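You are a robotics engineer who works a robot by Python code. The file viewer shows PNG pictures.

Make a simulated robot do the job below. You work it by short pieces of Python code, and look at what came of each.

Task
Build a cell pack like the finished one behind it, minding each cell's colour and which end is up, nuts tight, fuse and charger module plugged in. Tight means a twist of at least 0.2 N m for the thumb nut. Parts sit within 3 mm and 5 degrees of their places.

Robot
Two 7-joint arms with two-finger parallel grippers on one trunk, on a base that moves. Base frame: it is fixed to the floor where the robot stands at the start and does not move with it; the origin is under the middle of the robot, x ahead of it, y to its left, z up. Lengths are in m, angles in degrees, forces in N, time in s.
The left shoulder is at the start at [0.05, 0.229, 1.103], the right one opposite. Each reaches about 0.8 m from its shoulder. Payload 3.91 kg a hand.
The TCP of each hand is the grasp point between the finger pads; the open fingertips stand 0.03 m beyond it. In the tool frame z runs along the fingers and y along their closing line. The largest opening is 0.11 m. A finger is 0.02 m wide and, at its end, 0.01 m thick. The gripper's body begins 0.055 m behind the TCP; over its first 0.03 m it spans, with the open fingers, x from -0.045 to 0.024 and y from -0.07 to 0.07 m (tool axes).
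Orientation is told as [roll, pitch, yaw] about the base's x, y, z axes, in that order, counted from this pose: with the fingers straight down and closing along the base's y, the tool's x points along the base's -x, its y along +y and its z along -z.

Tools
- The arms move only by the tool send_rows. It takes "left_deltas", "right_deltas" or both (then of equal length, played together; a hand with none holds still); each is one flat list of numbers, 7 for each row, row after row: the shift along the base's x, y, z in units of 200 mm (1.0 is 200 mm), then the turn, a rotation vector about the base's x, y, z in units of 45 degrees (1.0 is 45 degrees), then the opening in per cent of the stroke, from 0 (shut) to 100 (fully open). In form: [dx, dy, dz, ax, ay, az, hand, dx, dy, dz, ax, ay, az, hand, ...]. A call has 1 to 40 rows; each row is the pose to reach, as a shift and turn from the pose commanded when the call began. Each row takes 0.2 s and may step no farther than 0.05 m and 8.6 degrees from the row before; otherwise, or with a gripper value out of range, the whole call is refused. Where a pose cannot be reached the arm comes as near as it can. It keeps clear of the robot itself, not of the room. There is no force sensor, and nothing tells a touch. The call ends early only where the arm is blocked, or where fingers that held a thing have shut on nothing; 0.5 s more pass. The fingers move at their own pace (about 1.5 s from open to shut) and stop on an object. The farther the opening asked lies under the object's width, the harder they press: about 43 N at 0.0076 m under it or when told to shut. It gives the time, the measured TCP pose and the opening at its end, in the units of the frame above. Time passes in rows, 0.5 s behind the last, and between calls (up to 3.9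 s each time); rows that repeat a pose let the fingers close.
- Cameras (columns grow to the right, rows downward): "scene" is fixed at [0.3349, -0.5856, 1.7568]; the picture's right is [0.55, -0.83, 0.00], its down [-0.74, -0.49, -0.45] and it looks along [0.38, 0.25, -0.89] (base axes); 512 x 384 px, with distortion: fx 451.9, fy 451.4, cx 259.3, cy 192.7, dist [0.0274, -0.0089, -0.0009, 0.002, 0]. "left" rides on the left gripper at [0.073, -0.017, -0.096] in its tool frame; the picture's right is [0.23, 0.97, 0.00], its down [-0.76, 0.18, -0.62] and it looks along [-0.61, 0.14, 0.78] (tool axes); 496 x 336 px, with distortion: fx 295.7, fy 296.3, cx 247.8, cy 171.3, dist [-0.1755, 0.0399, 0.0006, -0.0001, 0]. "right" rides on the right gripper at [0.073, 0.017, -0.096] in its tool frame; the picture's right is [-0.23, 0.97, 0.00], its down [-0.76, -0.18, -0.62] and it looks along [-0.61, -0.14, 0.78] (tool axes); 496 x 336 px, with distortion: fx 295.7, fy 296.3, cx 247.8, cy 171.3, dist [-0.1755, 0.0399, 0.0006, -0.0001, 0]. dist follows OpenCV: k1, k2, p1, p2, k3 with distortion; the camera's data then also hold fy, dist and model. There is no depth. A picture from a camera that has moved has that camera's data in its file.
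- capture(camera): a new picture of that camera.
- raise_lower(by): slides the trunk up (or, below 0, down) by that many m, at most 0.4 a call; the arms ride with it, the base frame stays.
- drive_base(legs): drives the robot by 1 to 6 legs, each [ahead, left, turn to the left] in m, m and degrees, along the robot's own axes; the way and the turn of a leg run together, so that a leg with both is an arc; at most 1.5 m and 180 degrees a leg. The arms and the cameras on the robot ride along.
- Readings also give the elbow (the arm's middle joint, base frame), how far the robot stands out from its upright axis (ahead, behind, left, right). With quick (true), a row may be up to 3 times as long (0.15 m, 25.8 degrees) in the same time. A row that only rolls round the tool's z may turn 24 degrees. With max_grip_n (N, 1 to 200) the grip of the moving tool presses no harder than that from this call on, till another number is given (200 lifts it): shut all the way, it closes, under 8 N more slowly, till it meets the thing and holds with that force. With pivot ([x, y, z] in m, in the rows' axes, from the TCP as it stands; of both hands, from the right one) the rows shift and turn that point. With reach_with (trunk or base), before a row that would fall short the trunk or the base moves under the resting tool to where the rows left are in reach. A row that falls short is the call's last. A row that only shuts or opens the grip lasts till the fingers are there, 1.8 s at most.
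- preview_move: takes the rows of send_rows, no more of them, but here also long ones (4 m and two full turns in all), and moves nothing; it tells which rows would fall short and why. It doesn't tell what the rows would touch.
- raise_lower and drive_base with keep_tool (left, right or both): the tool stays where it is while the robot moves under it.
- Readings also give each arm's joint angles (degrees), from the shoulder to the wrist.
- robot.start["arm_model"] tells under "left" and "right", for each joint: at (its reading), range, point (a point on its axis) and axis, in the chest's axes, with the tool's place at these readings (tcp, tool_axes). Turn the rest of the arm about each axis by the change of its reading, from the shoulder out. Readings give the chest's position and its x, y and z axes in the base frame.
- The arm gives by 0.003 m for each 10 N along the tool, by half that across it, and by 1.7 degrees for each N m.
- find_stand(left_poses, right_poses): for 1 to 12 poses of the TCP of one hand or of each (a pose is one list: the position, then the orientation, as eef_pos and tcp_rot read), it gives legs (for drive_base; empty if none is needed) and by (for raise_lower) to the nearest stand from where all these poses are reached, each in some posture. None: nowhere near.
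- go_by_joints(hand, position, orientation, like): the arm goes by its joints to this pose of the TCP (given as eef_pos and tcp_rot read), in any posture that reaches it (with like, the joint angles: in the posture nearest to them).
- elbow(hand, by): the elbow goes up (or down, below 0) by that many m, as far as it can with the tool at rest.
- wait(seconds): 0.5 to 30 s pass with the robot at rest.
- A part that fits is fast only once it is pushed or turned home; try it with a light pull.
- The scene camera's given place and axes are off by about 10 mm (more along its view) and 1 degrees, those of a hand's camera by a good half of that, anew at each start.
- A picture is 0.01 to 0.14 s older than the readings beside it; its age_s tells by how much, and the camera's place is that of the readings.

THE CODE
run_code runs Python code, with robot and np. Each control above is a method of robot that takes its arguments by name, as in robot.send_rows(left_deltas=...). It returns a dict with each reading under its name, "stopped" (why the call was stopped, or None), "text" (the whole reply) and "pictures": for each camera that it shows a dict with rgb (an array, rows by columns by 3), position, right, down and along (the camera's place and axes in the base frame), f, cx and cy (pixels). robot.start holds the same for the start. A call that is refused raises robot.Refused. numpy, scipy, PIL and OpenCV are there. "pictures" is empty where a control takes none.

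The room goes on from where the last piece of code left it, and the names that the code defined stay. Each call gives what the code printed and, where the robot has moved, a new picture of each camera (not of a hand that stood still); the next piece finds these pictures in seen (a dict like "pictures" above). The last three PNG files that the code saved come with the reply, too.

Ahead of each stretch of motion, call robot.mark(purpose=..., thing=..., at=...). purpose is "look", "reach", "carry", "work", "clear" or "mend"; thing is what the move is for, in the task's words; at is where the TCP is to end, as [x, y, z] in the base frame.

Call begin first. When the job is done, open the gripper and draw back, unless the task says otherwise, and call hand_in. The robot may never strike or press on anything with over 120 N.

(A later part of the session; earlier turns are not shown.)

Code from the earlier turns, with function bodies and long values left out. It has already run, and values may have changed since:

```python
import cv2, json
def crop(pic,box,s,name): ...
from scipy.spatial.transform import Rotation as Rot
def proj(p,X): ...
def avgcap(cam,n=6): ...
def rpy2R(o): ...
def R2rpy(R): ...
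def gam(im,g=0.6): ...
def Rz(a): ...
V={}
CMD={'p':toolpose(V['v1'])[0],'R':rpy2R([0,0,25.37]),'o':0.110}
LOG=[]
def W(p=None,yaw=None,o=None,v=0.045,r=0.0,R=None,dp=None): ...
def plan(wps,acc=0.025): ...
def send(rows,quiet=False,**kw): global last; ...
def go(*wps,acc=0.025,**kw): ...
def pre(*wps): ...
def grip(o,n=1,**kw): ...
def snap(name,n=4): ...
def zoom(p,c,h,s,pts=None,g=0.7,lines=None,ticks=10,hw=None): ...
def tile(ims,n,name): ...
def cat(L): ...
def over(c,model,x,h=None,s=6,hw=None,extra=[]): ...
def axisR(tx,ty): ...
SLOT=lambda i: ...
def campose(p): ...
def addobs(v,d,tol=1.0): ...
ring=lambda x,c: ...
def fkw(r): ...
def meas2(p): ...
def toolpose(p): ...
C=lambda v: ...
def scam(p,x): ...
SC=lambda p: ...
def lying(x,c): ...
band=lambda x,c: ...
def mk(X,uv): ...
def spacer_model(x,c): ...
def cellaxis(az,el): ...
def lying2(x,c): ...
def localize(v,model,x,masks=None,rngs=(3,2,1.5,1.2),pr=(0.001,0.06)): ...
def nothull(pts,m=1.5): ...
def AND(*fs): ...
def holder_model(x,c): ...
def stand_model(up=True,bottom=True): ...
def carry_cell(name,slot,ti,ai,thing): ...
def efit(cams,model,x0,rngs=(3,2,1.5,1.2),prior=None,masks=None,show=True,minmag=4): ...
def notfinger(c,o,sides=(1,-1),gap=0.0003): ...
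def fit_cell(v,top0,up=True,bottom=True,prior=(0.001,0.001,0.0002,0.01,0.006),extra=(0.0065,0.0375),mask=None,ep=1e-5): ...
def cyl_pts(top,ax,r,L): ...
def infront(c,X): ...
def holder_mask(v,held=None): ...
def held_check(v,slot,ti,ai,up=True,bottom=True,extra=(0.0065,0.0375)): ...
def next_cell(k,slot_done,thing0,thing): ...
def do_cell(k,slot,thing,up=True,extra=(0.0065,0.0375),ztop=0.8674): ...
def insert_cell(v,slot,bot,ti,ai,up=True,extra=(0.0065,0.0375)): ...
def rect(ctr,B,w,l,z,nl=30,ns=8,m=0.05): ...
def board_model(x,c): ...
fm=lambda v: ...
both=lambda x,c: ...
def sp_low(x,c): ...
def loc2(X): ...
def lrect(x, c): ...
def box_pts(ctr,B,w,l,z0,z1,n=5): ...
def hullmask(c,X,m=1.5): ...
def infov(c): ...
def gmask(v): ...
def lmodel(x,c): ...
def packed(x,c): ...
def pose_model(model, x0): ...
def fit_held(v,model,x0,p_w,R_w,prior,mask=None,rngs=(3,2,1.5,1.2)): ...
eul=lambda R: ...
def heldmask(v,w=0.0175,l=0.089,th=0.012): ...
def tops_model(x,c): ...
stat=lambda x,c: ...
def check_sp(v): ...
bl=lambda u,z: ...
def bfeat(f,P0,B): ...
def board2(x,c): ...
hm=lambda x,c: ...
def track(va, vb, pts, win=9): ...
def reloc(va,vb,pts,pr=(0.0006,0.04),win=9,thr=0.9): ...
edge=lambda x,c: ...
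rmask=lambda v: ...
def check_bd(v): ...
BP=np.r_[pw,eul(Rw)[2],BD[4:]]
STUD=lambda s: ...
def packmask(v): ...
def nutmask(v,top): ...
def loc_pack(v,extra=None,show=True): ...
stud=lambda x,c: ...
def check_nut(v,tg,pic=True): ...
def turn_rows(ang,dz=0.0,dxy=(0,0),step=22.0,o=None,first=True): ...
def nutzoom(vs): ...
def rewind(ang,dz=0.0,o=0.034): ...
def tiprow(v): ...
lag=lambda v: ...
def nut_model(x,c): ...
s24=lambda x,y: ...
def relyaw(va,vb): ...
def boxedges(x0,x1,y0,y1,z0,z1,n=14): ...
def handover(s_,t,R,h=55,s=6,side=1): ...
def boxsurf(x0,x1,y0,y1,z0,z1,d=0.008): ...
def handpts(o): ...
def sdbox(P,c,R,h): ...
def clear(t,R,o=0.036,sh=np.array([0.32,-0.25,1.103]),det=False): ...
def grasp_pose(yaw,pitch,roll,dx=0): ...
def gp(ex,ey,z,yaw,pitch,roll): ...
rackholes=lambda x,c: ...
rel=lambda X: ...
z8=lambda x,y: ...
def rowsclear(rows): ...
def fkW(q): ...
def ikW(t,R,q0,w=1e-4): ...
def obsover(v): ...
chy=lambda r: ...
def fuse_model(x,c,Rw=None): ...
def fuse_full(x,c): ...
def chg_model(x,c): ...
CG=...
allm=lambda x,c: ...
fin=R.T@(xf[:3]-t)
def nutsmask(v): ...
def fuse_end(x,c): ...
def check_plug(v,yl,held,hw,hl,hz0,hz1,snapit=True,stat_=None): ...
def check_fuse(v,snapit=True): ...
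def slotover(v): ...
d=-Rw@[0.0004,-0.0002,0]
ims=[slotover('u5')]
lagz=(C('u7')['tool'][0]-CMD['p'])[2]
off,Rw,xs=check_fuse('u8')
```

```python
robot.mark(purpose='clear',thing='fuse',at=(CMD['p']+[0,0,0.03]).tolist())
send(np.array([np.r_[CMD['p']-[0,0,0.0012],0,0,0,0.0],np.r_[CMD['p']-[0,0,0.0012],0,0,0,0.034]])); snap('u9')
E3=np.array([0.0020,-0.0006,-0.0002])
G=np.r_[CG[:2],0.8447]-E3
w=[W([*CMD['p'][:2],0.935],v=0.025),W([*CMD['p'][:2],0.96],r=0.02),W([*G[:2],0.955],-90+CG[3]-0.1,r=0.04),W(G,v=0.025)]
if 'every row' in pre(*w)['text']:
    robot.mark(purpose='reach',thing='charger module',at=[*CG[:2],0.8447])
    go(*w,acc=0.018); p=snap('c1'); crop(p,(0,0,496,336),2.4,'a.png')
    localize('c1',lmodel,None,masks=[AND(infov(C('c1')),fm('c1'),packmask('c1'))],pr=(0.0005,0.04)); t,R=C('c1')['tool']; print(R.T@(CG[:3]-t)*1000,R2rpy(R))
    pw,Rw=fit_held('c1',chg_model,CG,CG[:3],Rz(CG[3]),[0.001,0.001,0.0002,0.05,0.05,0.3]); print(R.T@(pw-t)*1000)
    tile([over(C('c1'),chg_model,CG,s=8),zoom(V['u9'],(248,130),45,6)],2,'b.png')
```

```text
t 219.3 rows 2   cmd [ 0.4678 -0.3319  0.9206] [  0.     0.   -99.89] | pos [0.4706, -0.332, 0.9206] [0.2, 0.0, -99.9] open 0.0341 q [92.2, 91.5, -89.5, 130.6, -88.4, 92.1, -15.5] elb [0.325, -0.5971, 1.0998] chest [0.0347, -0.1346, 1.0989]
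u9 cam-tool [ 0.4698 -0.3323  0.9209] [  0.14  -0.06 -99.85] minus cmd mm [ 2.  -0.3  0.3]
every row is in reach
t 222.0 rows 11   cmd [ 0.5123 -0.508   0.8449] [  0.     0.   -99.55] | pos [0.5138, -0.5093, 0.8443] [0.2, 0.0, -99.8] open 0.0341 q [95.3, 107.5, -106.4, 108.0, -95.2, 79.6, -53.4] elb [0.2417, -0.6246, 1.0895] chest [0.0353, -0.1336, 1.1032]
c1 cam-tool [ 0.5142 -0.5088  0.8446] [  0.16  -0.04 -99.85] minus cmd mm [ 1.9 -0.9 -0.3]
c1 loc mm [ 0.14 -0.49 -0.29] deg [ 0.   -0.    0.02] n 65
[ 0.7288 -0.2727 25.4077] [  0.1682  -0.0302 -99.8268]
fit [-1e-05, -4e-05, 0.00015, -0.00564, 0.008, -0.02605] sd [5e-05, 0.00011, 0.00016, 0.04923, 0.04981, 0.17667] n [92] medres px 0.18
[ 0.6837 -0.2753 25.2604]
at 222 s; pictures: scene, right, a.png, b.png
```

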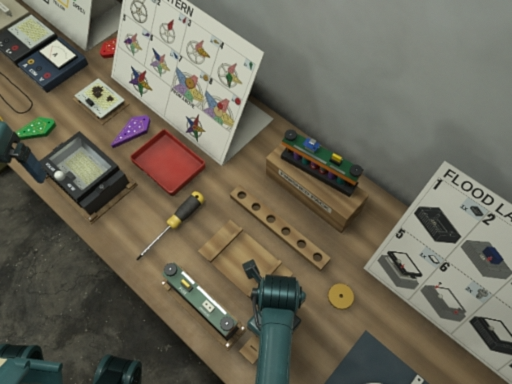

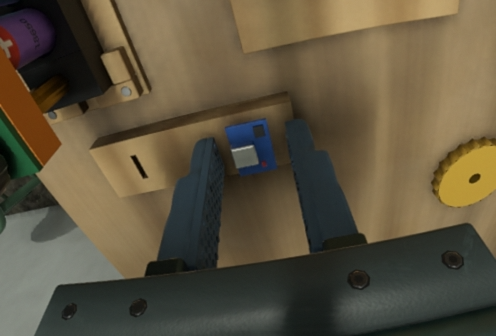

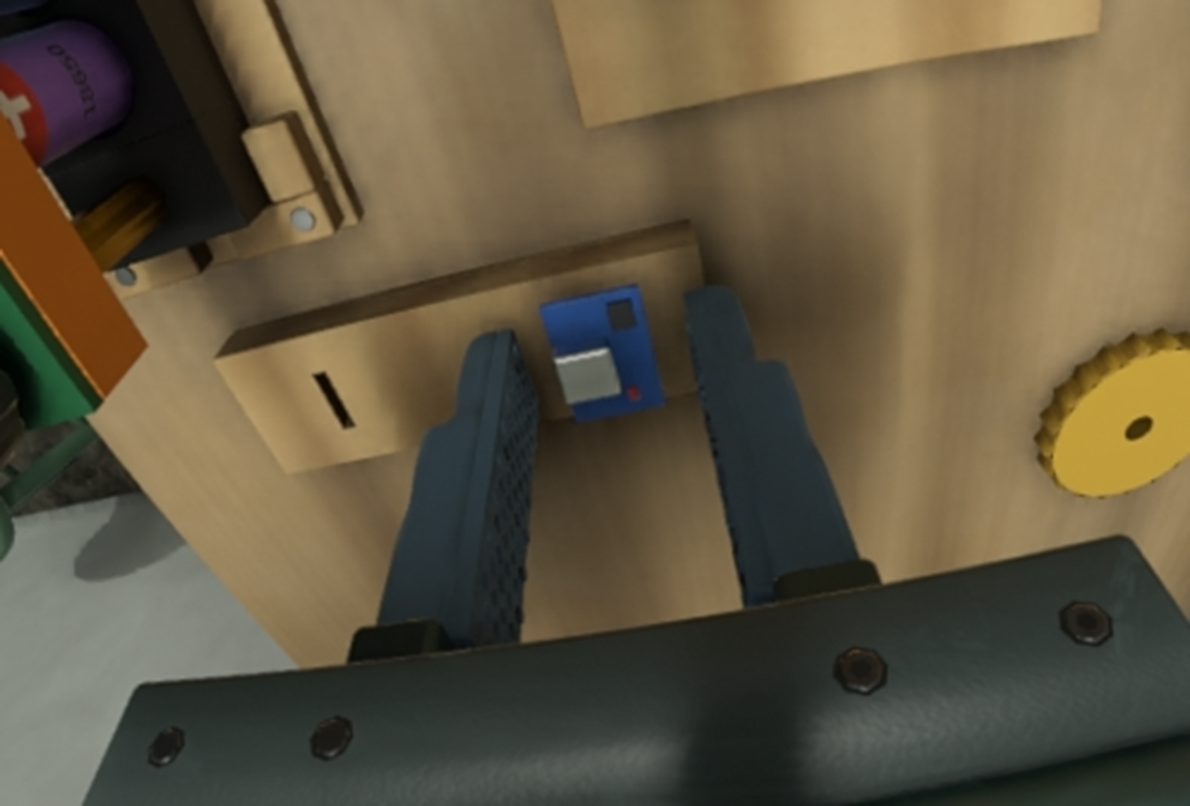

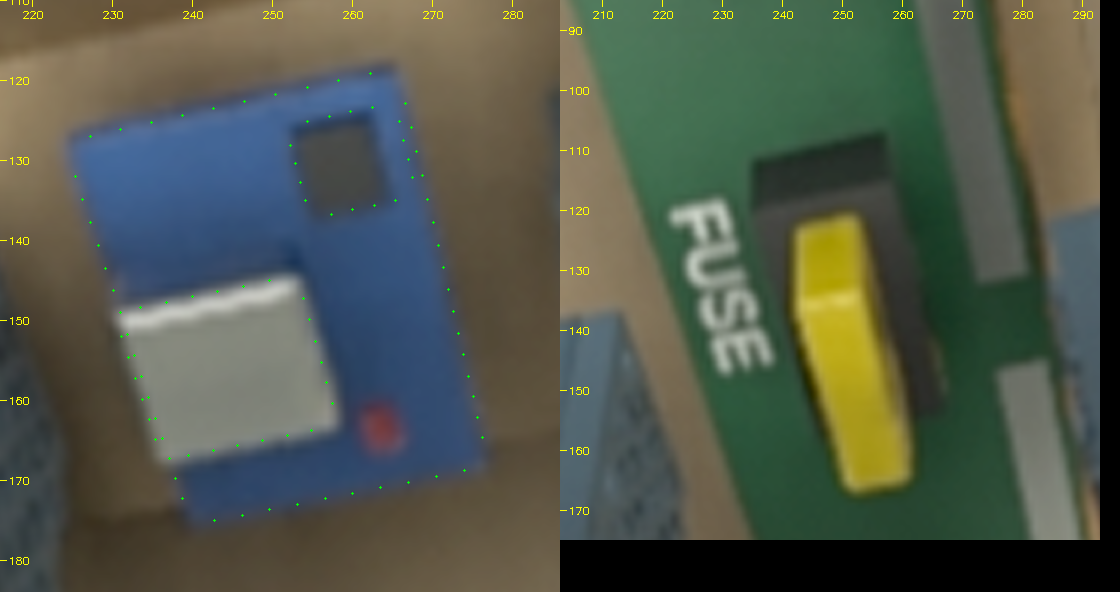

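```python
grip(0.0)
snap('c2',6)
pw,Rw=fit_held('c2',chg_model,CG,CG[:3],Rz(CG[3]),[0.001,0.001,0.0004,0.3,0.3,0.6])
t,R=C('c2')['tool']
print('module',pw,eul(Rw),'in tool',R.T@(pw-t), 'rel rot',Rot.from_matrix(R.T@Rw).as_euler('xyz',degrees=True))
from PIL import Image
Image.fromarray(V['c2']['rgb'].astype(np.uint8)).resize((992,672),Image.LANCZOS).save('c2.png')
```

```text
t 222.7 rows 1   cmd [ 0.5123 -0.508   0.8449] [  0.     0.   -99.55] | pos [0.514, -0.5092, 0.8443] [0.0, 0.0, -99.6] open 0.0188 q [95.2, 107.5, -106.4, 108.0, -95.2, 79.6, -53.7] elb [0.2417, -0.6246, 1.0895] chest [0.0354, -0.1335, 1.1031]
c2 cam-tool [ 0.5141 -0.5089  0.8442] [  0.08  -0.05 -99.59] minus cmd mm [ 1.9 -0.9 -0.7]
fit [0.00023, 0.00042, 0.00036, -0.13675, 0.12768, -0.17971] sd [9e-05, 0.00019, 0.0003, 0.22581, 0.27847, 0.27639] n [72] medres px 0.22
module [ 0.5145 -0.5082  0.8192] [-0.16  0.1  -9.63] in tool [0.0008 0.0002 0.025 ] rel rot [179.8972  -0.1805  90.0442]
at 223 s; pictures: scene, right, c2.png
```

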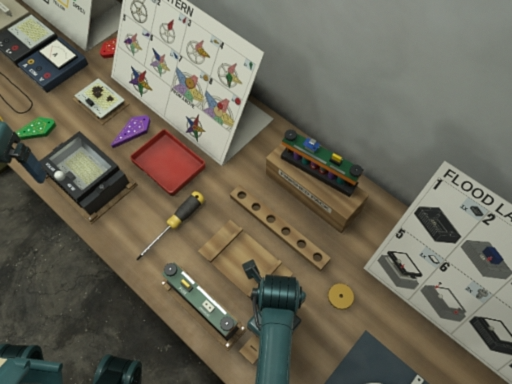

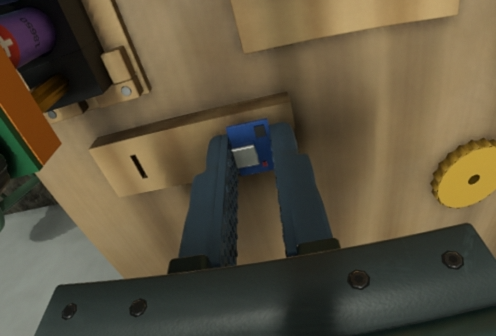

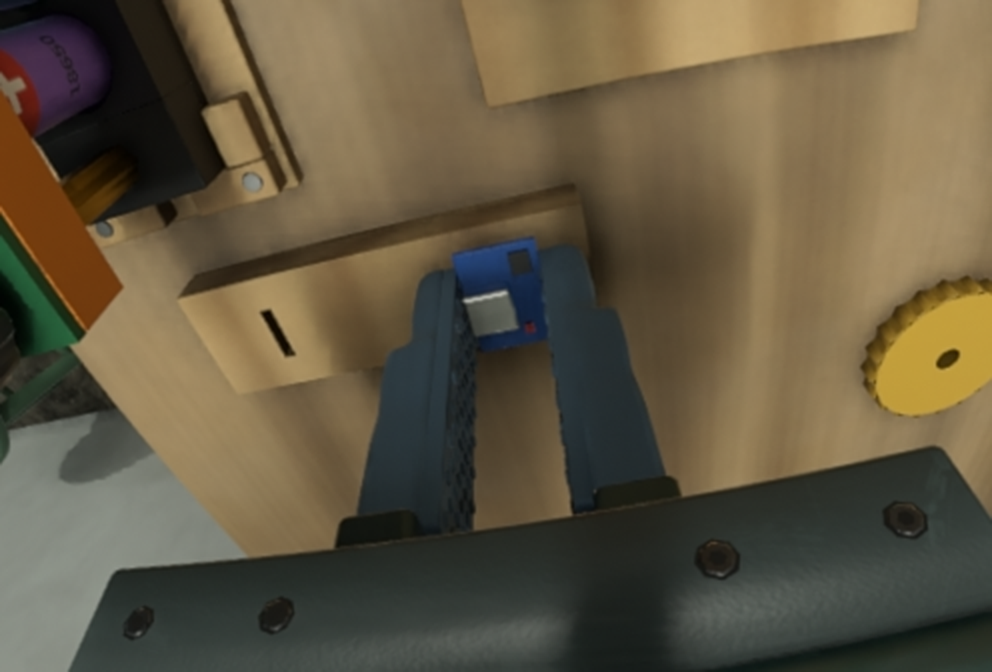

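```python
HC=np.array([0.0008,0.0001,0.0251])
sk=BP[:3]+Rz(BP[3])@np.array([0,-0.028,0.0097])
Rt=rpy2R([0,0,-99.75])
hov=sk+np.array([0,0,0.021])-Rt@HC-np.array([0.0026,0,0])
print('sk',sk,'hov',hov)
p0=CMD['p'].copy()
wps=[W(p0+[0,0,0.014],v=0.012),W([p0[0],p0[1],0.952],r=0.03),W([hov[0],hov[1],0.952],yaw=-99.75,r=0.012),W(hov,v=0.015)]
r=pre(*wps); print(np.round(plan(wps),4))
print(list(V.keys()))
sc=avgcap('scene'); crop(sc,(275,120,375,200),9,'fin.png')
```

```text
sk [ 0.4609 -0.3902  0.8864] hov [ 0.4581 -0.391   0.9325]
every row is in reach
[[ 0.5123 -0.508   0.8543  0.      0.      0.      0.    ]
 [ 0.5123 -0.508   0.8706  0.      0.      0.      0.    ]
 [ 0.5123 -0.508   0.9084  0.      0.      0.      0.    ]
 [ 0.507  -0.4966  0.9483 -0.      0.     -0.0192  0.    ]
 [ 0.4887 -0.4569  0.952  -0.      0.     -0.0859  0.    ]
 [ 0.4701 -0.4168  0.952  -0.      0.     -0.1535  0.    ]
 [ 0.4583 -0.3913  0.9439 -0.      0.     -0.1963  0.    ]
 [ 0.4581 -0.391   0.9325 -0.      0.     -0.1969  0.    ]]
['v1', 'v0', 'v2', 'v3', 'g4', 'g4c', 'h6', 'h6b', 'm1', 'm2', 'm3', 'm4', 'm5', 'g3', 'g3c', 'h6x', 'i6', 'g5', 'hv5', 'i5', 'g6', 'hv4', 'i4', 'g1', 'hv3', 'i3', 'g2', 'hv1', 'i1', 's0', 's1', 's2', 's3', 's4', 's5', 's6', 'b1', 'b2', 'b3', 'b4', 'b5', 'b6', 'b7', 'n1', 'n2', 'n3', 'n4', 'n5', 'n6', 'n7', 'n8', 'n9', 'n10', 'n11', 'n12', 'n13', 'n14', 'n15', 'n16', 'n17', 'n18', 'n19', 'n20', 'n21', 'n22', 'n23', 'n24', 'n25', 'f0', 'f1', 'f1b', 'f2', 'f3', 'f4', 'f5', 'f6', 'k1', 'k2', 'k3', 'k4', 'k5', 'k6', 'k7', 'k8', 'k9', 'k10', 'k11', 'k12', 'k13', 'k14', 'k15', 'k16', 'u1', 'u2', 'u3', 'u4', 'u5', 'u6', 'u7', 'u8', 'u9', 'c1', 'c2']
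at 223 s; pictures: scene, fin.png
```

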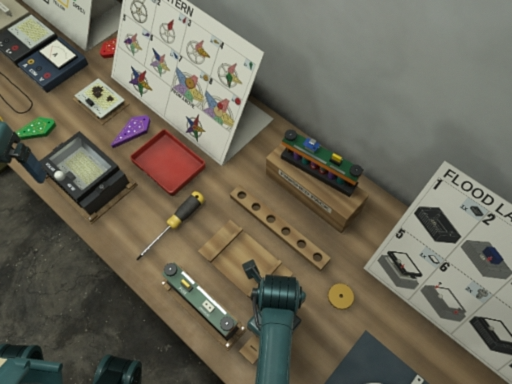

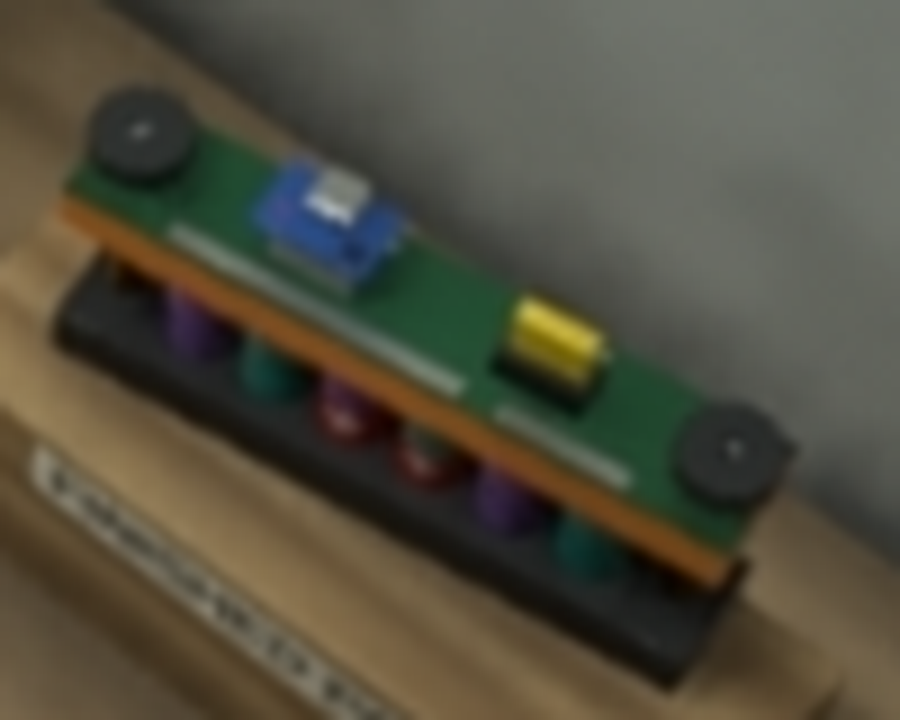

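```python
home=sk+np.array([0,0,0.0063])-Rt@HC
robot.mark(purpose='carry',thing='charger module',at=[float(x) for x in home])
go(*wps)
snap('c3',6)
t,R=C('c3')['tool']
pw,Rw=fit_held('c3',chg_model,CG,t+R@HC,Rz(R2rpy(R)[2]+90),[0.001,0.001,0.0004,0.3,0.3,0.6])
print('module',pw,eul(Rw),'in tool',R.T@(pw-t), 'rel rot',Rot.from_matrix(R.T@Rw).as_euler('xyz',degrees=True))
m1,x1=fit_held.m; im1=over(C('c3'),m1,x1,s=6)
off,Rw=check_plug('c3',-0.028,HC,0.0105,0.0155,0.005,-0.006,snapit=False)
m2,x2=fit_held.m; im2=over(C('c3'),m2,x2,s=3)
tile([im1,im2],2,'o.png')
Image.fromarray(gam(V['c3']['rgb'],0.8)).resize((992,672),Image.LANCZOS).save('c3.png')
```

```text
t 224.8 rows 8   cmd [ 0.4581 -0.391   0.9325] [  0.     0.   -99.75] | pos [0.4583, -0.3909, 0.9342] [0.0, 0.0, -99.6] open 0.0187 q [98.8, 103.5, -93.1, 131.0, -88.1, 95.4, -27.3] elb [0.2658, -0.6189, 1.096] chest [0.0342, -0.1345, 1.103]
c3 cam-tool [ 0.4584 -0.391   0.9331] [  0.09   0.01 -99.56] minus cmd mm [ 0.2 -0.1  0.6]
fit [9e-05, 5e-05, 0.00019, -0.03387, 0.11434, -0.22214] sd [0.0001, 0.0002, 0.00031, 0.22611, 0.27661, 0.27865] n [64] medres px 0.2
module [ 0.4587 -0.3902  0.9082] [-0.05  0.11 -9.78] in tool [0.0009 0.0002 0.0249] rel rot [179.9398  -0.2019  90.2222]
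c3 loc mm [ 1.04 -0.91  0.55] deg [-0.03 -0.02  0.01] n 63
fit [-0.00021, -0.00044, -3e-05, -0.00032, 0.00131, 0.0596] sd [4e-05, 6e-05, 0.00016, 0.02993, 0.0299, 0.05859] n [70] medres px 0.1
>> part-socket (across,along,up) mm [-0.98 -0.72 22.17] rot [ 0.12 -0.02  0.16] board [ 0.4655 -0.363   0.8767] -9.71 tool-cmd [ 1.28 -0.97  1.13]
at 225 s; pictures: scene, right, o.png, c3.png
```

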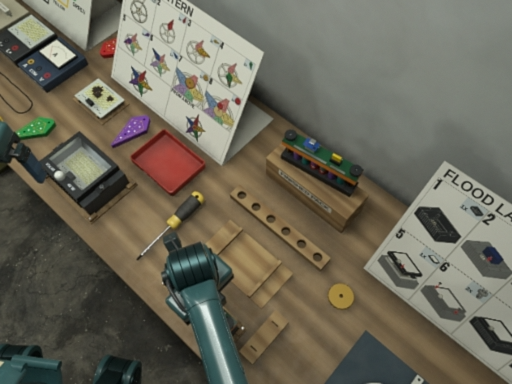

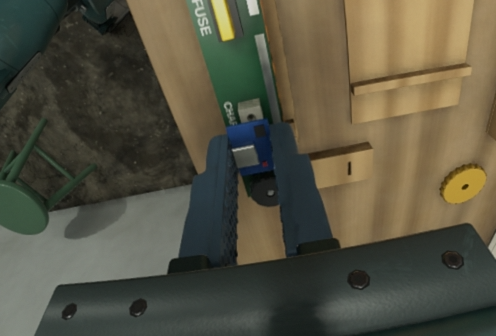

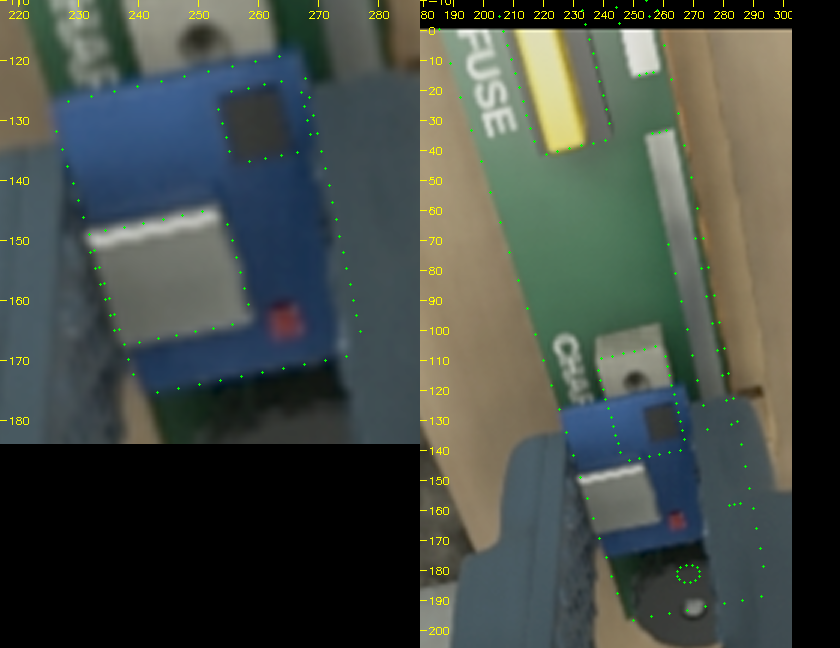

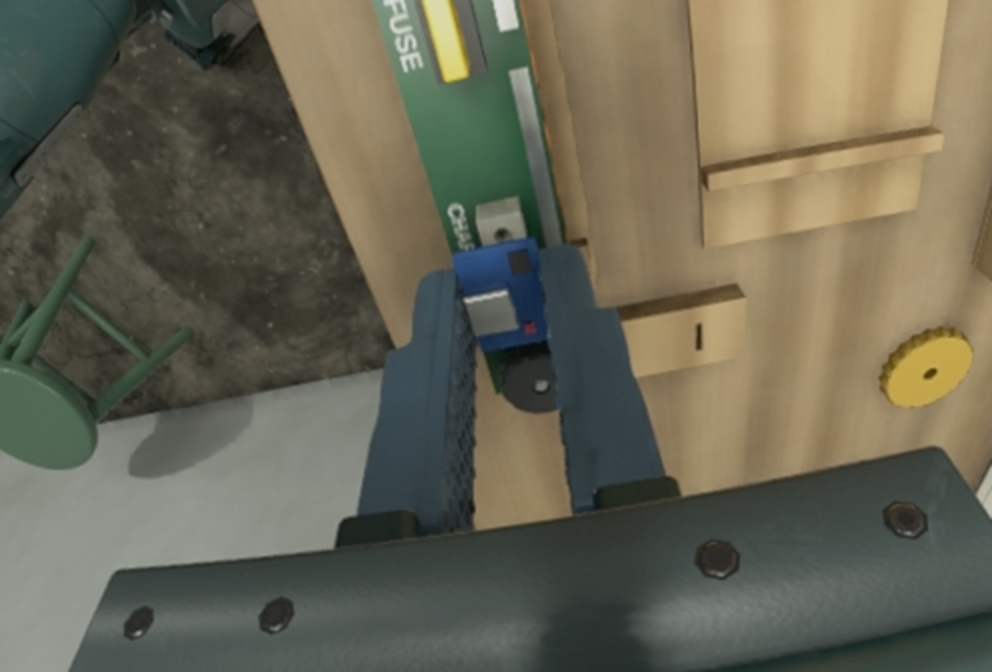

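```python
c=C('c3')
def slot_model(x,c):
    return cat(rect(x[:3],Rz(x[3]),x[4],x[5],0,6,2,0.15))
x0=np.array([CG[0],CG[1],0.8127,CG[3],0.001,0.006])
im=zoom(c,(349,168),16,14,[proj(c,slot_model(x0,c)[0])])
# socket holes
pwB=np.array([0.4655,-0.363,0.8767])
hs=[pwB+Rw@np.array([0,-0.028+d,0.0097]) for d in (0.004,0.005,0.006,0.007)]
im2=zoom(c,(250,112),16,14,[proj(c,np.array(hs))])
tile([im,im2],2,'o.png')
```

```text
at 225 s; pictures: o.png
```

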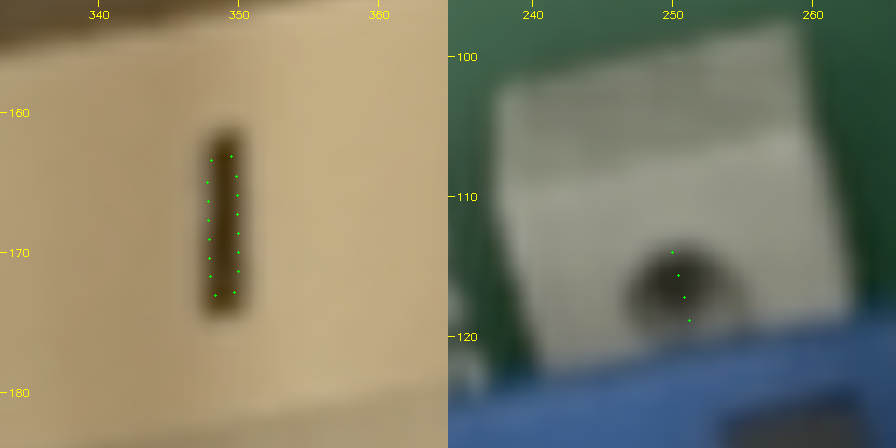

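```python
home=pwB+Rw@np.array([0,-0.028,0.0097+0.0063])-Rt@HC
robot.mark(purpose='work',thing='charger module',at=[float(x) for x in home])
cor=Rw@np.array([-off[0],-off[1],0])
p1=CMD['p']+cor+[0,0,-0.005]
p2=CMD['p']+cor+[0,0,-(off[2]-0.0068)]
go(W(p1,v=0.004,r=0.001),W(p2,v=0.004))
off,Rw=check_plug('c4',-0.028,HC,0.0105,0.0155,0.005,-0.006)
m2,x2=fit_held.m; im2=over(C('c4'),m2,x2,s=3)
t,R=C('c4')['tool']
pw,Rm=fit_held('c4',chg_model,CG,t+R@HC,Rz(R2rpy(R)[2]+90),[0.001,0.001,0.001,1,1,0.6])
print('module',pw,eul(Rm),'in tool',R.T@(pw-t), 'rel rot',Rot.from_matrix(R.T@Rm).as_euler('xyz',degrees=True))
m1,x1=fit_held.m; im1=over(C('c4'),m1,x1,s=6)
tile([im1,im2],2,'o.png')
Image.fromarray(gam(V['c4']['rgb'],0.8)).resize((992,672),Image.LANCZOS).save('c3.png')
```

```text
t 226.0 rows 4   cmd [ 0.4592 -0.3904  0.9172] [  0.     0.   -99.75] | pos [0.4608, -0.3908, 0.9211] [0.0, 0.0, -99.5] open 0.0187 q [97.0, 103.2, -94.7, 130.6, -89.9, 92.7, -27.4] elb [0.2638, -0.6182, 1.0957] chest [0.0339, -0.1345, 1.1045]
c4 cam-tool [ 0.461  -0.3903  0.9207] [  0.04  -0.06 -99.55] minus cmd mm [1.8 0.2 3.5]
c4 loc mm [ 0.21 -0.02  0.28] deg [-0.01 -0.01  0.03] n 68
fit [0.00025, -4e-05, -0.0, -1e-05, 0.00298, 0.01737] sd [4e-05, 7e-05, 0.00016, 0.02993, 0.02989, 0.05366] n [62] medres px 0.15
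>> part-socket (across,along,up) mm [0.13 0.73 9.43] rot [ 0.05 -0.07  0.23] board [ 0.466  -0.3626  0.8767] -9.75 tool-cmd [2.01 0.15 3.79]
fit [0.00021, 0.00045, 0.00078, 0.02253, 0.34655, -0.40588] sd [0.00016, 0.00036, 0.00055, 0.37217, 0.60966, 0.29437] n [66] medres px 0.22
module [ 0.4617 -0.3891  0.8966] [-0.04  0.35 -9.93] in tool [0.0013 0.0002 0.0243] rel rot [-179.9675   -0.3993   90.4056]
at 226 s; pictures: scene, right, o.png, c3.png
```

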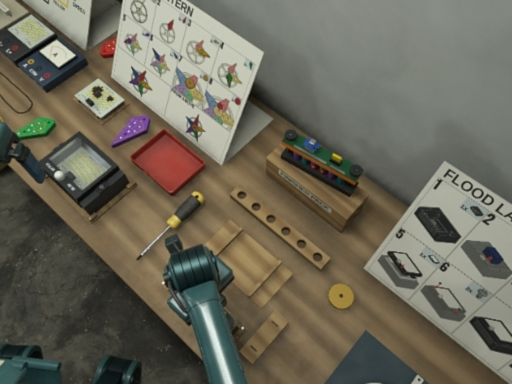

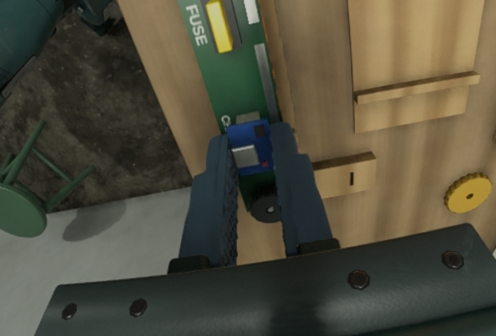

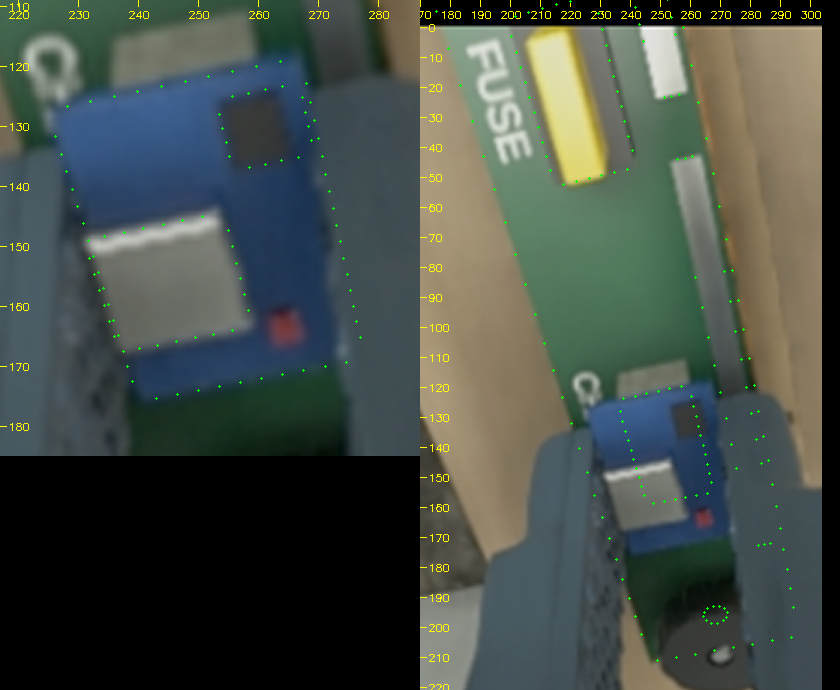

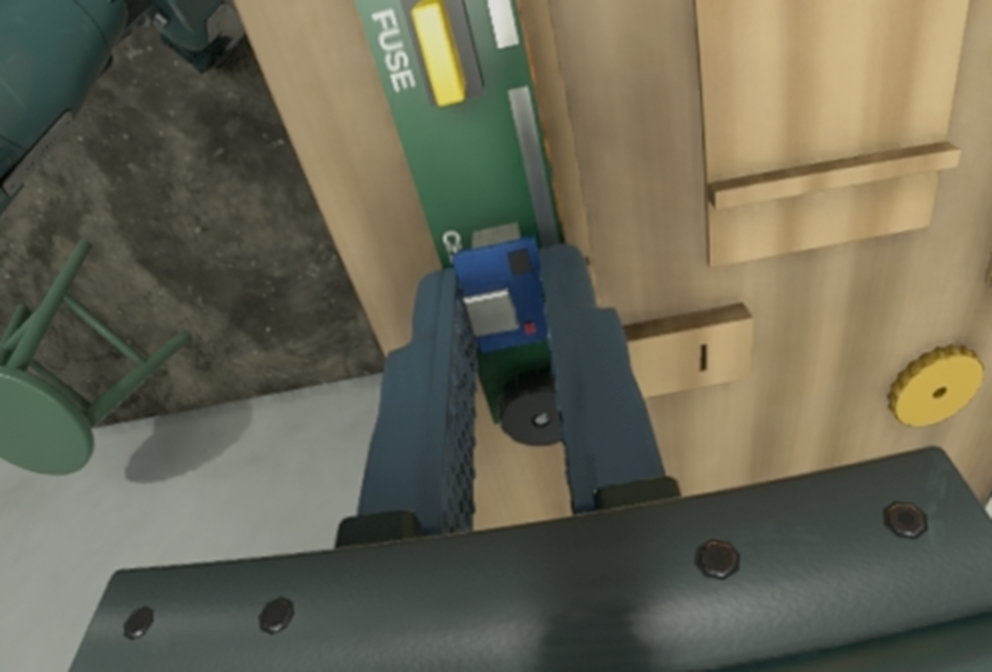

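```python
for p_,R_,r_ in LOG[-14:]:
    print(r_['t'],p_,r_['right_eef_pos'],np.round((np.array(r_['right_eef_pos'])-p_)*1000,1),r_['right_opening'],r_['chest position'][2])
def meas(v):
    global off,Rw
    off,Rw=check_plug(v,-0.028,HC,0.0105,0.0155,0.005,-0.006)
    m2,x2=fit_held.m; im2=over(C(v),m2,x2,s=3)
    t,R=C(v)['tool']
    pw,Rm=fit_held(v,chg_model,CG,t+R@HC,Rz(R2rpy(R)[2]+90),[0.001,0.001,0.001,1,1,0.6])
    print('module',pw,eul(Rm),'in tool',R.T@(pw-t), 'rel rot',Rot.from_matrix(R.T@Rm).as_euler('xyz',degrees=True))
    m1,x1=fit_held.m; im1=over(C(v),m1,x1,s=6)
    tile([im1,im2],2,'o.png')
go(W(dp=np.array([0,-0.0003,-0.005]),v=0.002))
meas('c5')
```

```text
208.1 [ 0.4761 -0.2855  0.9098] [0.4803, -0.2875, 0.9115] [ 4.2 -2.   1.7] 0.0363 1.1052
211.2 [ 0.4492 -0.4982  0.8462] [0.452, -0.4996, 0.8461] [ 2.8 -1.4 -0.1] 0.0229 1.1031
211.9 [ 0.4492 -0.4982  0.8462] [0.452, -0.4996, 0.846] [ 2.8 -1.4 -0.2] 0.0038 1.1031
214.6 [ 0.4682 -0.3322  0.9329] [0.4713, -0.3315, 0.9336] [3.1 0.7 0.7] 0.0038 1.0984
215.3 [ 0.4681 -0.3322  0.9286] [0.4706, -0.3334, 0.9293] [ 2.5 -1.2  0.7] 0.0038 1.0984
216.3 [ 0.4678 -0.3319  0.9221] [0.47, -0.3316, 0.9246] [2.2 0.3 2.5] 0.0038 1.0985
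217.1 [ 0.4678 -0.3319  0.9141] [0.4687, -0.3325, 0.9192] [ 0.9 -0.6  5.1] 0.0038 1.0996
217.3 [ 0.4678 -0.3319  0.9119] [0.4687, -0.3325, 0.9192] [ 0.9 -0.6  7.3] 0.0038 1.0996
218.4 [ 0.4678 -0.3319  0.9218] [0.4704, -0.3317, 0.921] [ 2.6  0.2 -0.8] 0.0038 1.0987
219.3 [ 0.4678 -0.3319  0.9206] [0.4706, -0.332, 0.9206] [ 2.8 -0.1  0. ] 0.0341 1.0989
222.0 [ 0.5123 -0.508   0.8449] [0.5138, -0.5093, 0.8443] [ 1.5 -1.3 -0.6] 0.0341 1.1032
222.7 [ 0.5123 -0.508   0.8449] [0.514, -0.5092, 0.8443] [ 1.7 -1.2 -0.6] 0.0188 1.1031
224.8 [ 0.4581 -0.391   0.9325] [0.4583, -0.3909, 0.9342] [0.2 0.1 1.7] 0.0187 1.103
226.0 [ 0.4592 -0.3904  0.9172] [0.4608, -0.3908, 0.9211] [ 1.6 -0.4  3.9] 0.0187 1.1045
t 226.8 rows 3   cmd [ 0.4592 -0.3907  0.9122] [  0.     0.   -99.75] | pos [0.4608, -0.3913, 0.919] [0.3, 0.0, -99.7] open 0.0187 q [96.6, 103.2, -94.9, 130.6, -90.3, 92.0, -27.5] elb [0.2617, -0.6177, 1.0968] chest [0.0348, -0.1346, 1.1051]
c5 cam-tool [ 0.4612 -0.3903  0.9185] [  0.26   0.04 -99.57] minus cmd mm [1.9 0.4 6.3]
c5 loc mm [-0.11  0.07  0.32] deg [-0.   -0.01  0.01] n 70
fit [0.00019, -0.0001, 6e-05, 0.00159, 0.00232, 0.03625] sd [4e-05, 7e-05, 0.00016, 0.02992, 0.02988, 0.05214] n [60] medres px 0.17
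>> part-socket (across,along,up) mm [0.11 0.82 7.19] rot [0.27 0.04 0.17] board [ 0.4659 -0.3627  0.8768] -9.73 tool-cmd [1.84 0.45 6.61]
fit [0.00021, 0.00037, 0.00068, 0.10631, 0.07462, -0.39318] sd [0.00016, 0.00035, 0.00055, 0.37606, 0.61171, 0.29333] n [71] medres px 0.25
module [ 0.4616 -0.3891  0.8944] [ 0.09  0.09 -9.96] in tool [0.0012 0.0002 0.0244] rel rot [-179.9479   -0.3601   90.3932]
at 227 s; pictures: scene, o.png
```

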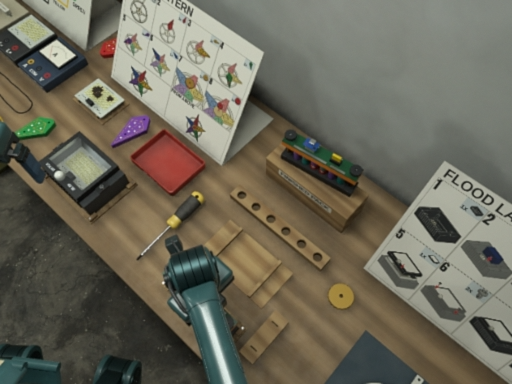

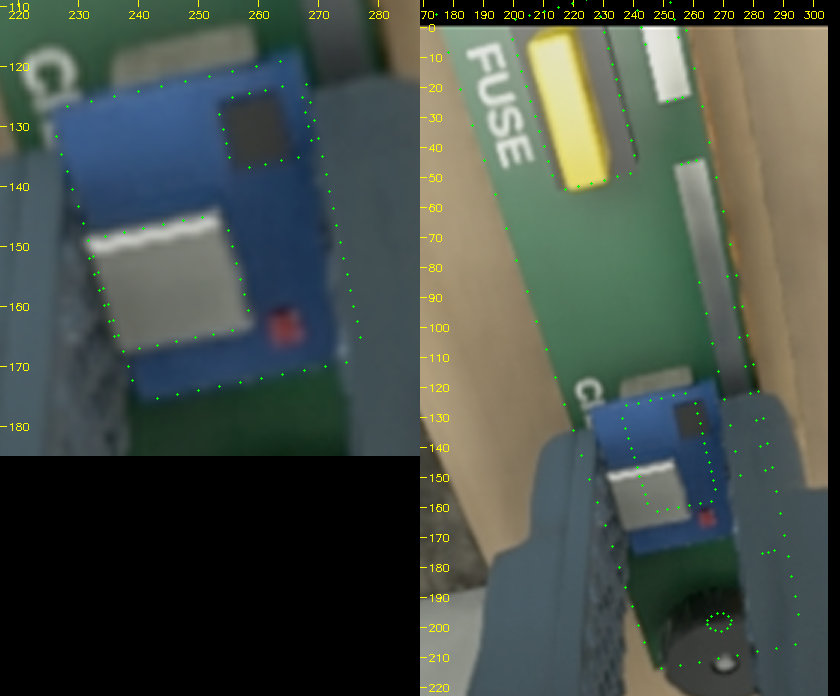

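```python
go(W(dp=np.array([0,0,-0.003]),v=0.002))
meas('c6')
```

```text
t 227.4 rows 2   cmd [ 0.4592 -0.3907  0.9092] [  0.     0.   -99.75] | pos [0.4608, -0.3913, 0.9189] [0.5, 0.0, -99.5] open 0.0187 q [96.5, 103.2, -94.9, 130.6, -90.4, 91.9, -27.5] elb [0.2617, -0.6177, 1.0968] chest [0.0344, -0.1344, 1.1051]
c6 cam-tool [ 0.4615 -0.3906  0.9182] [  0.33   0.02 -99.54] minus cmd mm [2.3 0.2 9. ]
c6 loc mm [-0.24 -0.13  0.04] deg [-0.01  0.    0.01] n 66
fit [0.00045, -0.00042, -7e-05, 0.00048, 0.00218, 0.02496] sd [4e-05, 7e-05, 0.00016, 0.02993, 0.02988, 0.05527] n [58] medres px 0.16
>> part-socket (across,along,up) mm [0.08 0.71 6.78] rot [0.33 0.01 0.22] board [ 0.4662 -0.363   0.8767] -9.75 tool-cmd [2.03 0.04 9.07]
fit [0.00016, 0.00031, 0.00056, 0.07104, 0.17562, -0.35176] sd [0.00016, 0.00036, 0.00055, 0.37406, 0.60318, 0.28199] n [67] medres px 0.22
module [ 0.4618 -0.3896  0.8937] [ 0.04  0.19 -9.88] in tool [0.0011 0.0002 0.0245] rel rot [-179.9766   -0.5107   90.3518]
at 227 s; pictures: scene, o.png
```

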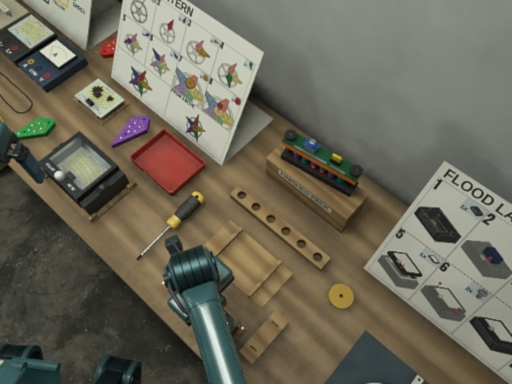

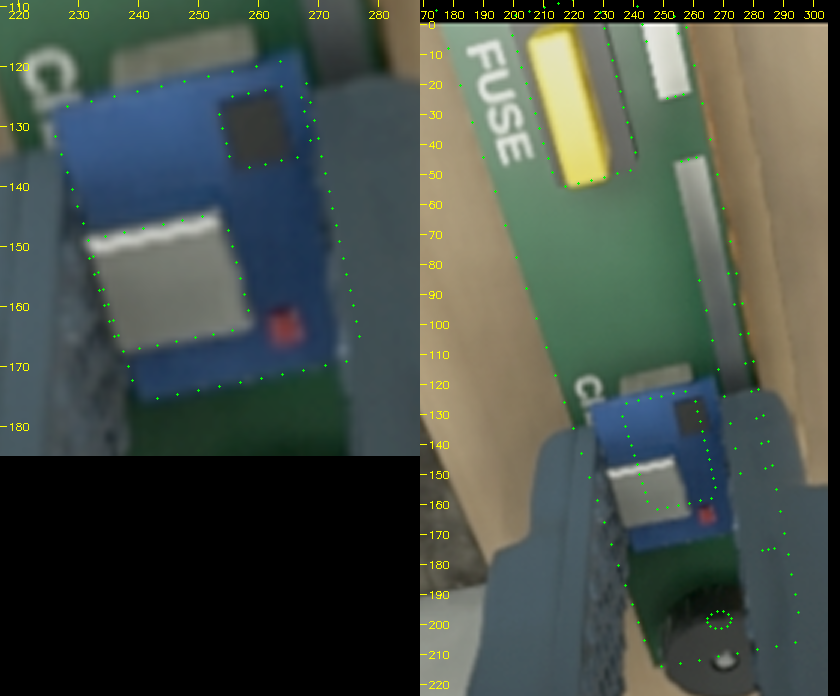

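```python
go(W([CMD['p'][0],CMD['p'][1],0.9198],v=0.004))
meas('c7')
def shift(a,b,box):
    x0,y0,x1,y1=box
    A=cv2.cvtColor(V[a]['rgb'].astype(np.uint8),cv2.COLOR_RGB2GRAY).astype(np.float32); B=cv2.cvtColor(V[b]['rgb'].astype(np.uint8),cv2.COLOR_RGB2GRAY).astype(np.float32)
    Wm=np.array([[1,0,x0],[0,1,y0]],np.float32)
    cc,Wm=cv2.findTransformECC(A[y0:y1,x0:x1],B,Wm,cv2.MOTION_TRANSLATION,(3,100,1e-6),None,1)
    return np.round(Wm[:,2]-[x0,y0],2),round(cc,3)
for a,b in (('c4','c6'),('c5','c6'),('c6','c7')):
    print(a,b,'FUSE text',shift(a,b,(186,5,208,50)),'fuse end',shift(a,b,(208,35,240,60)),'C text',shift(a,b,(218,112,226,126)),'socket',shift(a,b,(233,108,262,119)),'module',shift(a,b,(230,128,268,170)),'bench',shift(a,b,(335,155,385,205)))
tile([zoom(V[k],(240,100),75,4,hw=50) for k in ('c4','c6','c7')],3,'cmp.png')
```

```text
t 228.2 rows 3   cmd [ 0.4592 -0.3907  0.9198] [  0.     0.   -99.75] | pos [0.4624, -0.3907, 0.9188] [0.0, -0.1, -99.4] open 0.0187 q [96.5, 103.2, -94.4, 130.6, -89.9, 92.3, -27.5] elb [0.2658, -0.6183, 1.0966] chest [0.0353, -0.1346, 1.1042]
c7 cam-tool [ 0.4618 -0.3905  0.9188] [  0.03   0.01 -99.47] minus cmd mm [ 2.6  0.2 -1. ]
c7 loc mm [-0.14  0.08 -0.02] deg [ 0.01 -0.01 -0.01] n 70
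fit [0.00061, -0.00023, 5e-05, 0.00296, 0.00299, 0.09472] sd [4e-05, 7e-05, 0.00016, 0.02993, 0.02989, 0.05684] n [59] medres px 0.2
>> part-socket (across,along,up) mm [0.21 0.81 7.21] rot [0.04 0.02 0.2 ] board [ 0.4663 -0.3628  0.8768] -9.68 tool-cmd [ 2.49  0.28 -0.99]
fit [0.00016, 0.00022, 0.00048, 0.0482, 0.51991, -0.4588] sd [0.00016, 0.00035, 0.00054, 0.38519, 0.6151, 0.30286] n [68] medres px 0.26
module [ 0.4621 -0.3895  0.8942] [-0.04  0.52 -9.94] in tool [0.001  0.0002 0.0246] rel rot [179.9412  -0.5651  90.4592]
c4 c6 FUSE text (array([-0.72,  1.33]), 0.989) fuse end (array([-0.24,  1.78]), 0.999) C text (array([-0.22,  2.27]), 0.992) socket (array([0.1 , 1.97]), 0.939) module (array([-0.,  0.]), 0.999) bench (array([0.27, 1.56]), 0.998)
c5 c6 FUSE text (array([-0.05,  0.05]), 0.999) fuse end (array([0.05, 0.01]), 1.0) C text (array([-0.04,  0.07]), 0.998) socket (array([-0.02,  0.01]), 0.998) module (array([-0.02, -0.  ]), 1.0) bench (array([-0.34,  0.06]), 0.998)
c6 c7 FUSE text (array([-0.09,  0.01]), 0.999) fuse end (array([-0.18, -0.06]), 1.0) C text (array([ 0.03, -0.09]), 0.999) socket (array([ 0.06, -0.05]), 0.997) module (array([ 0.04, -0.  ]), 0.999) bench (array([-0.05,  0.25]), 0.998)
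at 228 s; pictures: scene, o.png, cmp.png
```

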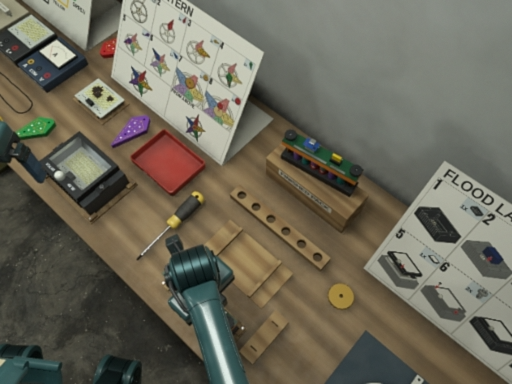

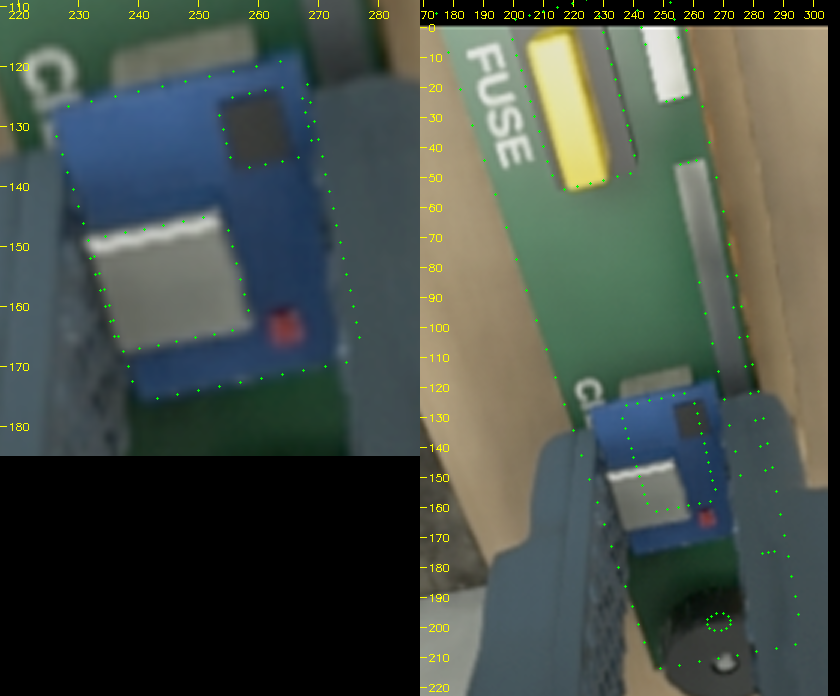

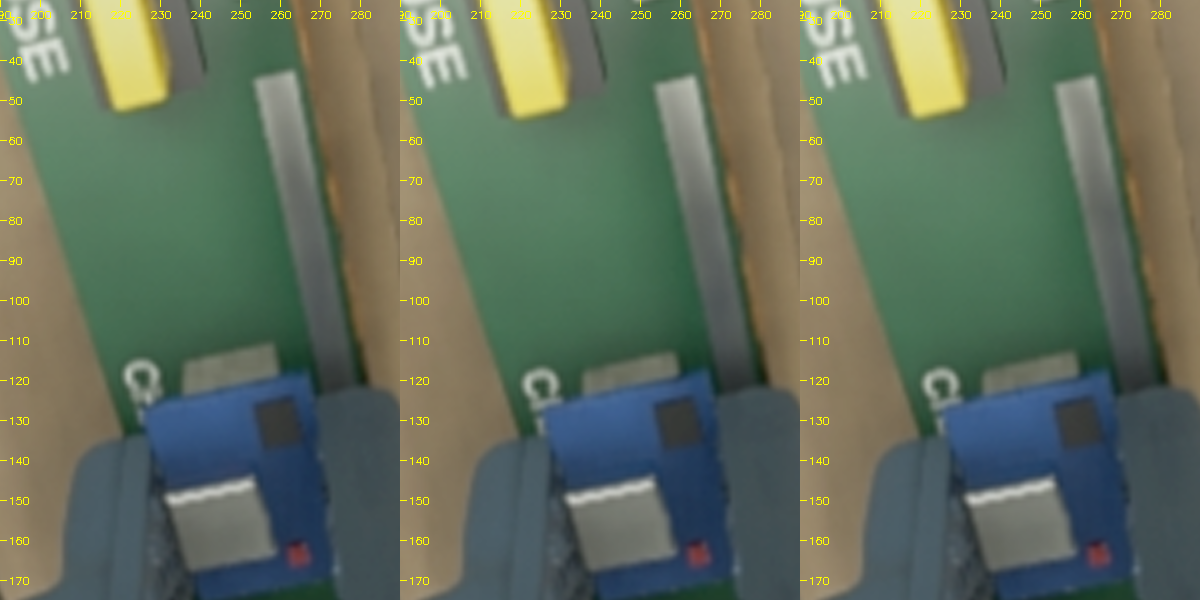

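```python
end=np.array([0.415,-0.395,1.04])
ok='every row' in pre(W(dp=np.array([0,0,0.04]),r=0.02),W(end))['text']
print(ok)
if ok:
    robot.mark(purpose='clear',thing='charger module',at=[float(x) for x in end])
    p=CMD['p'].copy(); p[2]=0.9186
    send(np.array([np.r_[p,0,0,0,0.0],np.r_[p,0,0,0,0.036]]))
    go(W(dp=np.array([0,0,0.04]),r=0.02,v=0.03),W(end,o=0.06))
    snap('z1',6)
    Image.fromarray(gam(V['z1']['rgb'],0.8)).resize((1240,840),Image.LANCZOS).save('z1.png')
```

```text
every row is in reach
True
t 228.9 rows 2   cmd [ 0.4592 -0.3907  0.9186] [  0.     0.   -99.75] | pos [0.4627, -0.3917, 0.9199] [0.0, 0.0, -99.5] open 0.0357 q [96.5, 103.3, -94.3, 130.4, -89.8, 92.4, -27.8] elb [0.2654, -0.6214, 1.0978] chest [0.0351, -0.1347, 1.1047]
t 230.5 rows 5   cmd [ 0.415 -0.395  1.04 ] [  0.     0.   -99.75] | pos [0.4199, -0.3938, 1.0399] [0.1, 0.1, -100.0] open 0.0606 q [108.2, 102.1, -75.7, 132.5, -69.9, 115.9, -19.9] elb [0.2697, -0.6182, 1.0944] chest [0.0339, -0.1353, 1.1019]
z1 cam-tool [ 0.4196 -0.394   1.0392] [   0.03   -0.02 -100.01] minus cmd mm [ 4.6  1.  -0.8]
at 231 s; pictures: scene, right, z1.png
```

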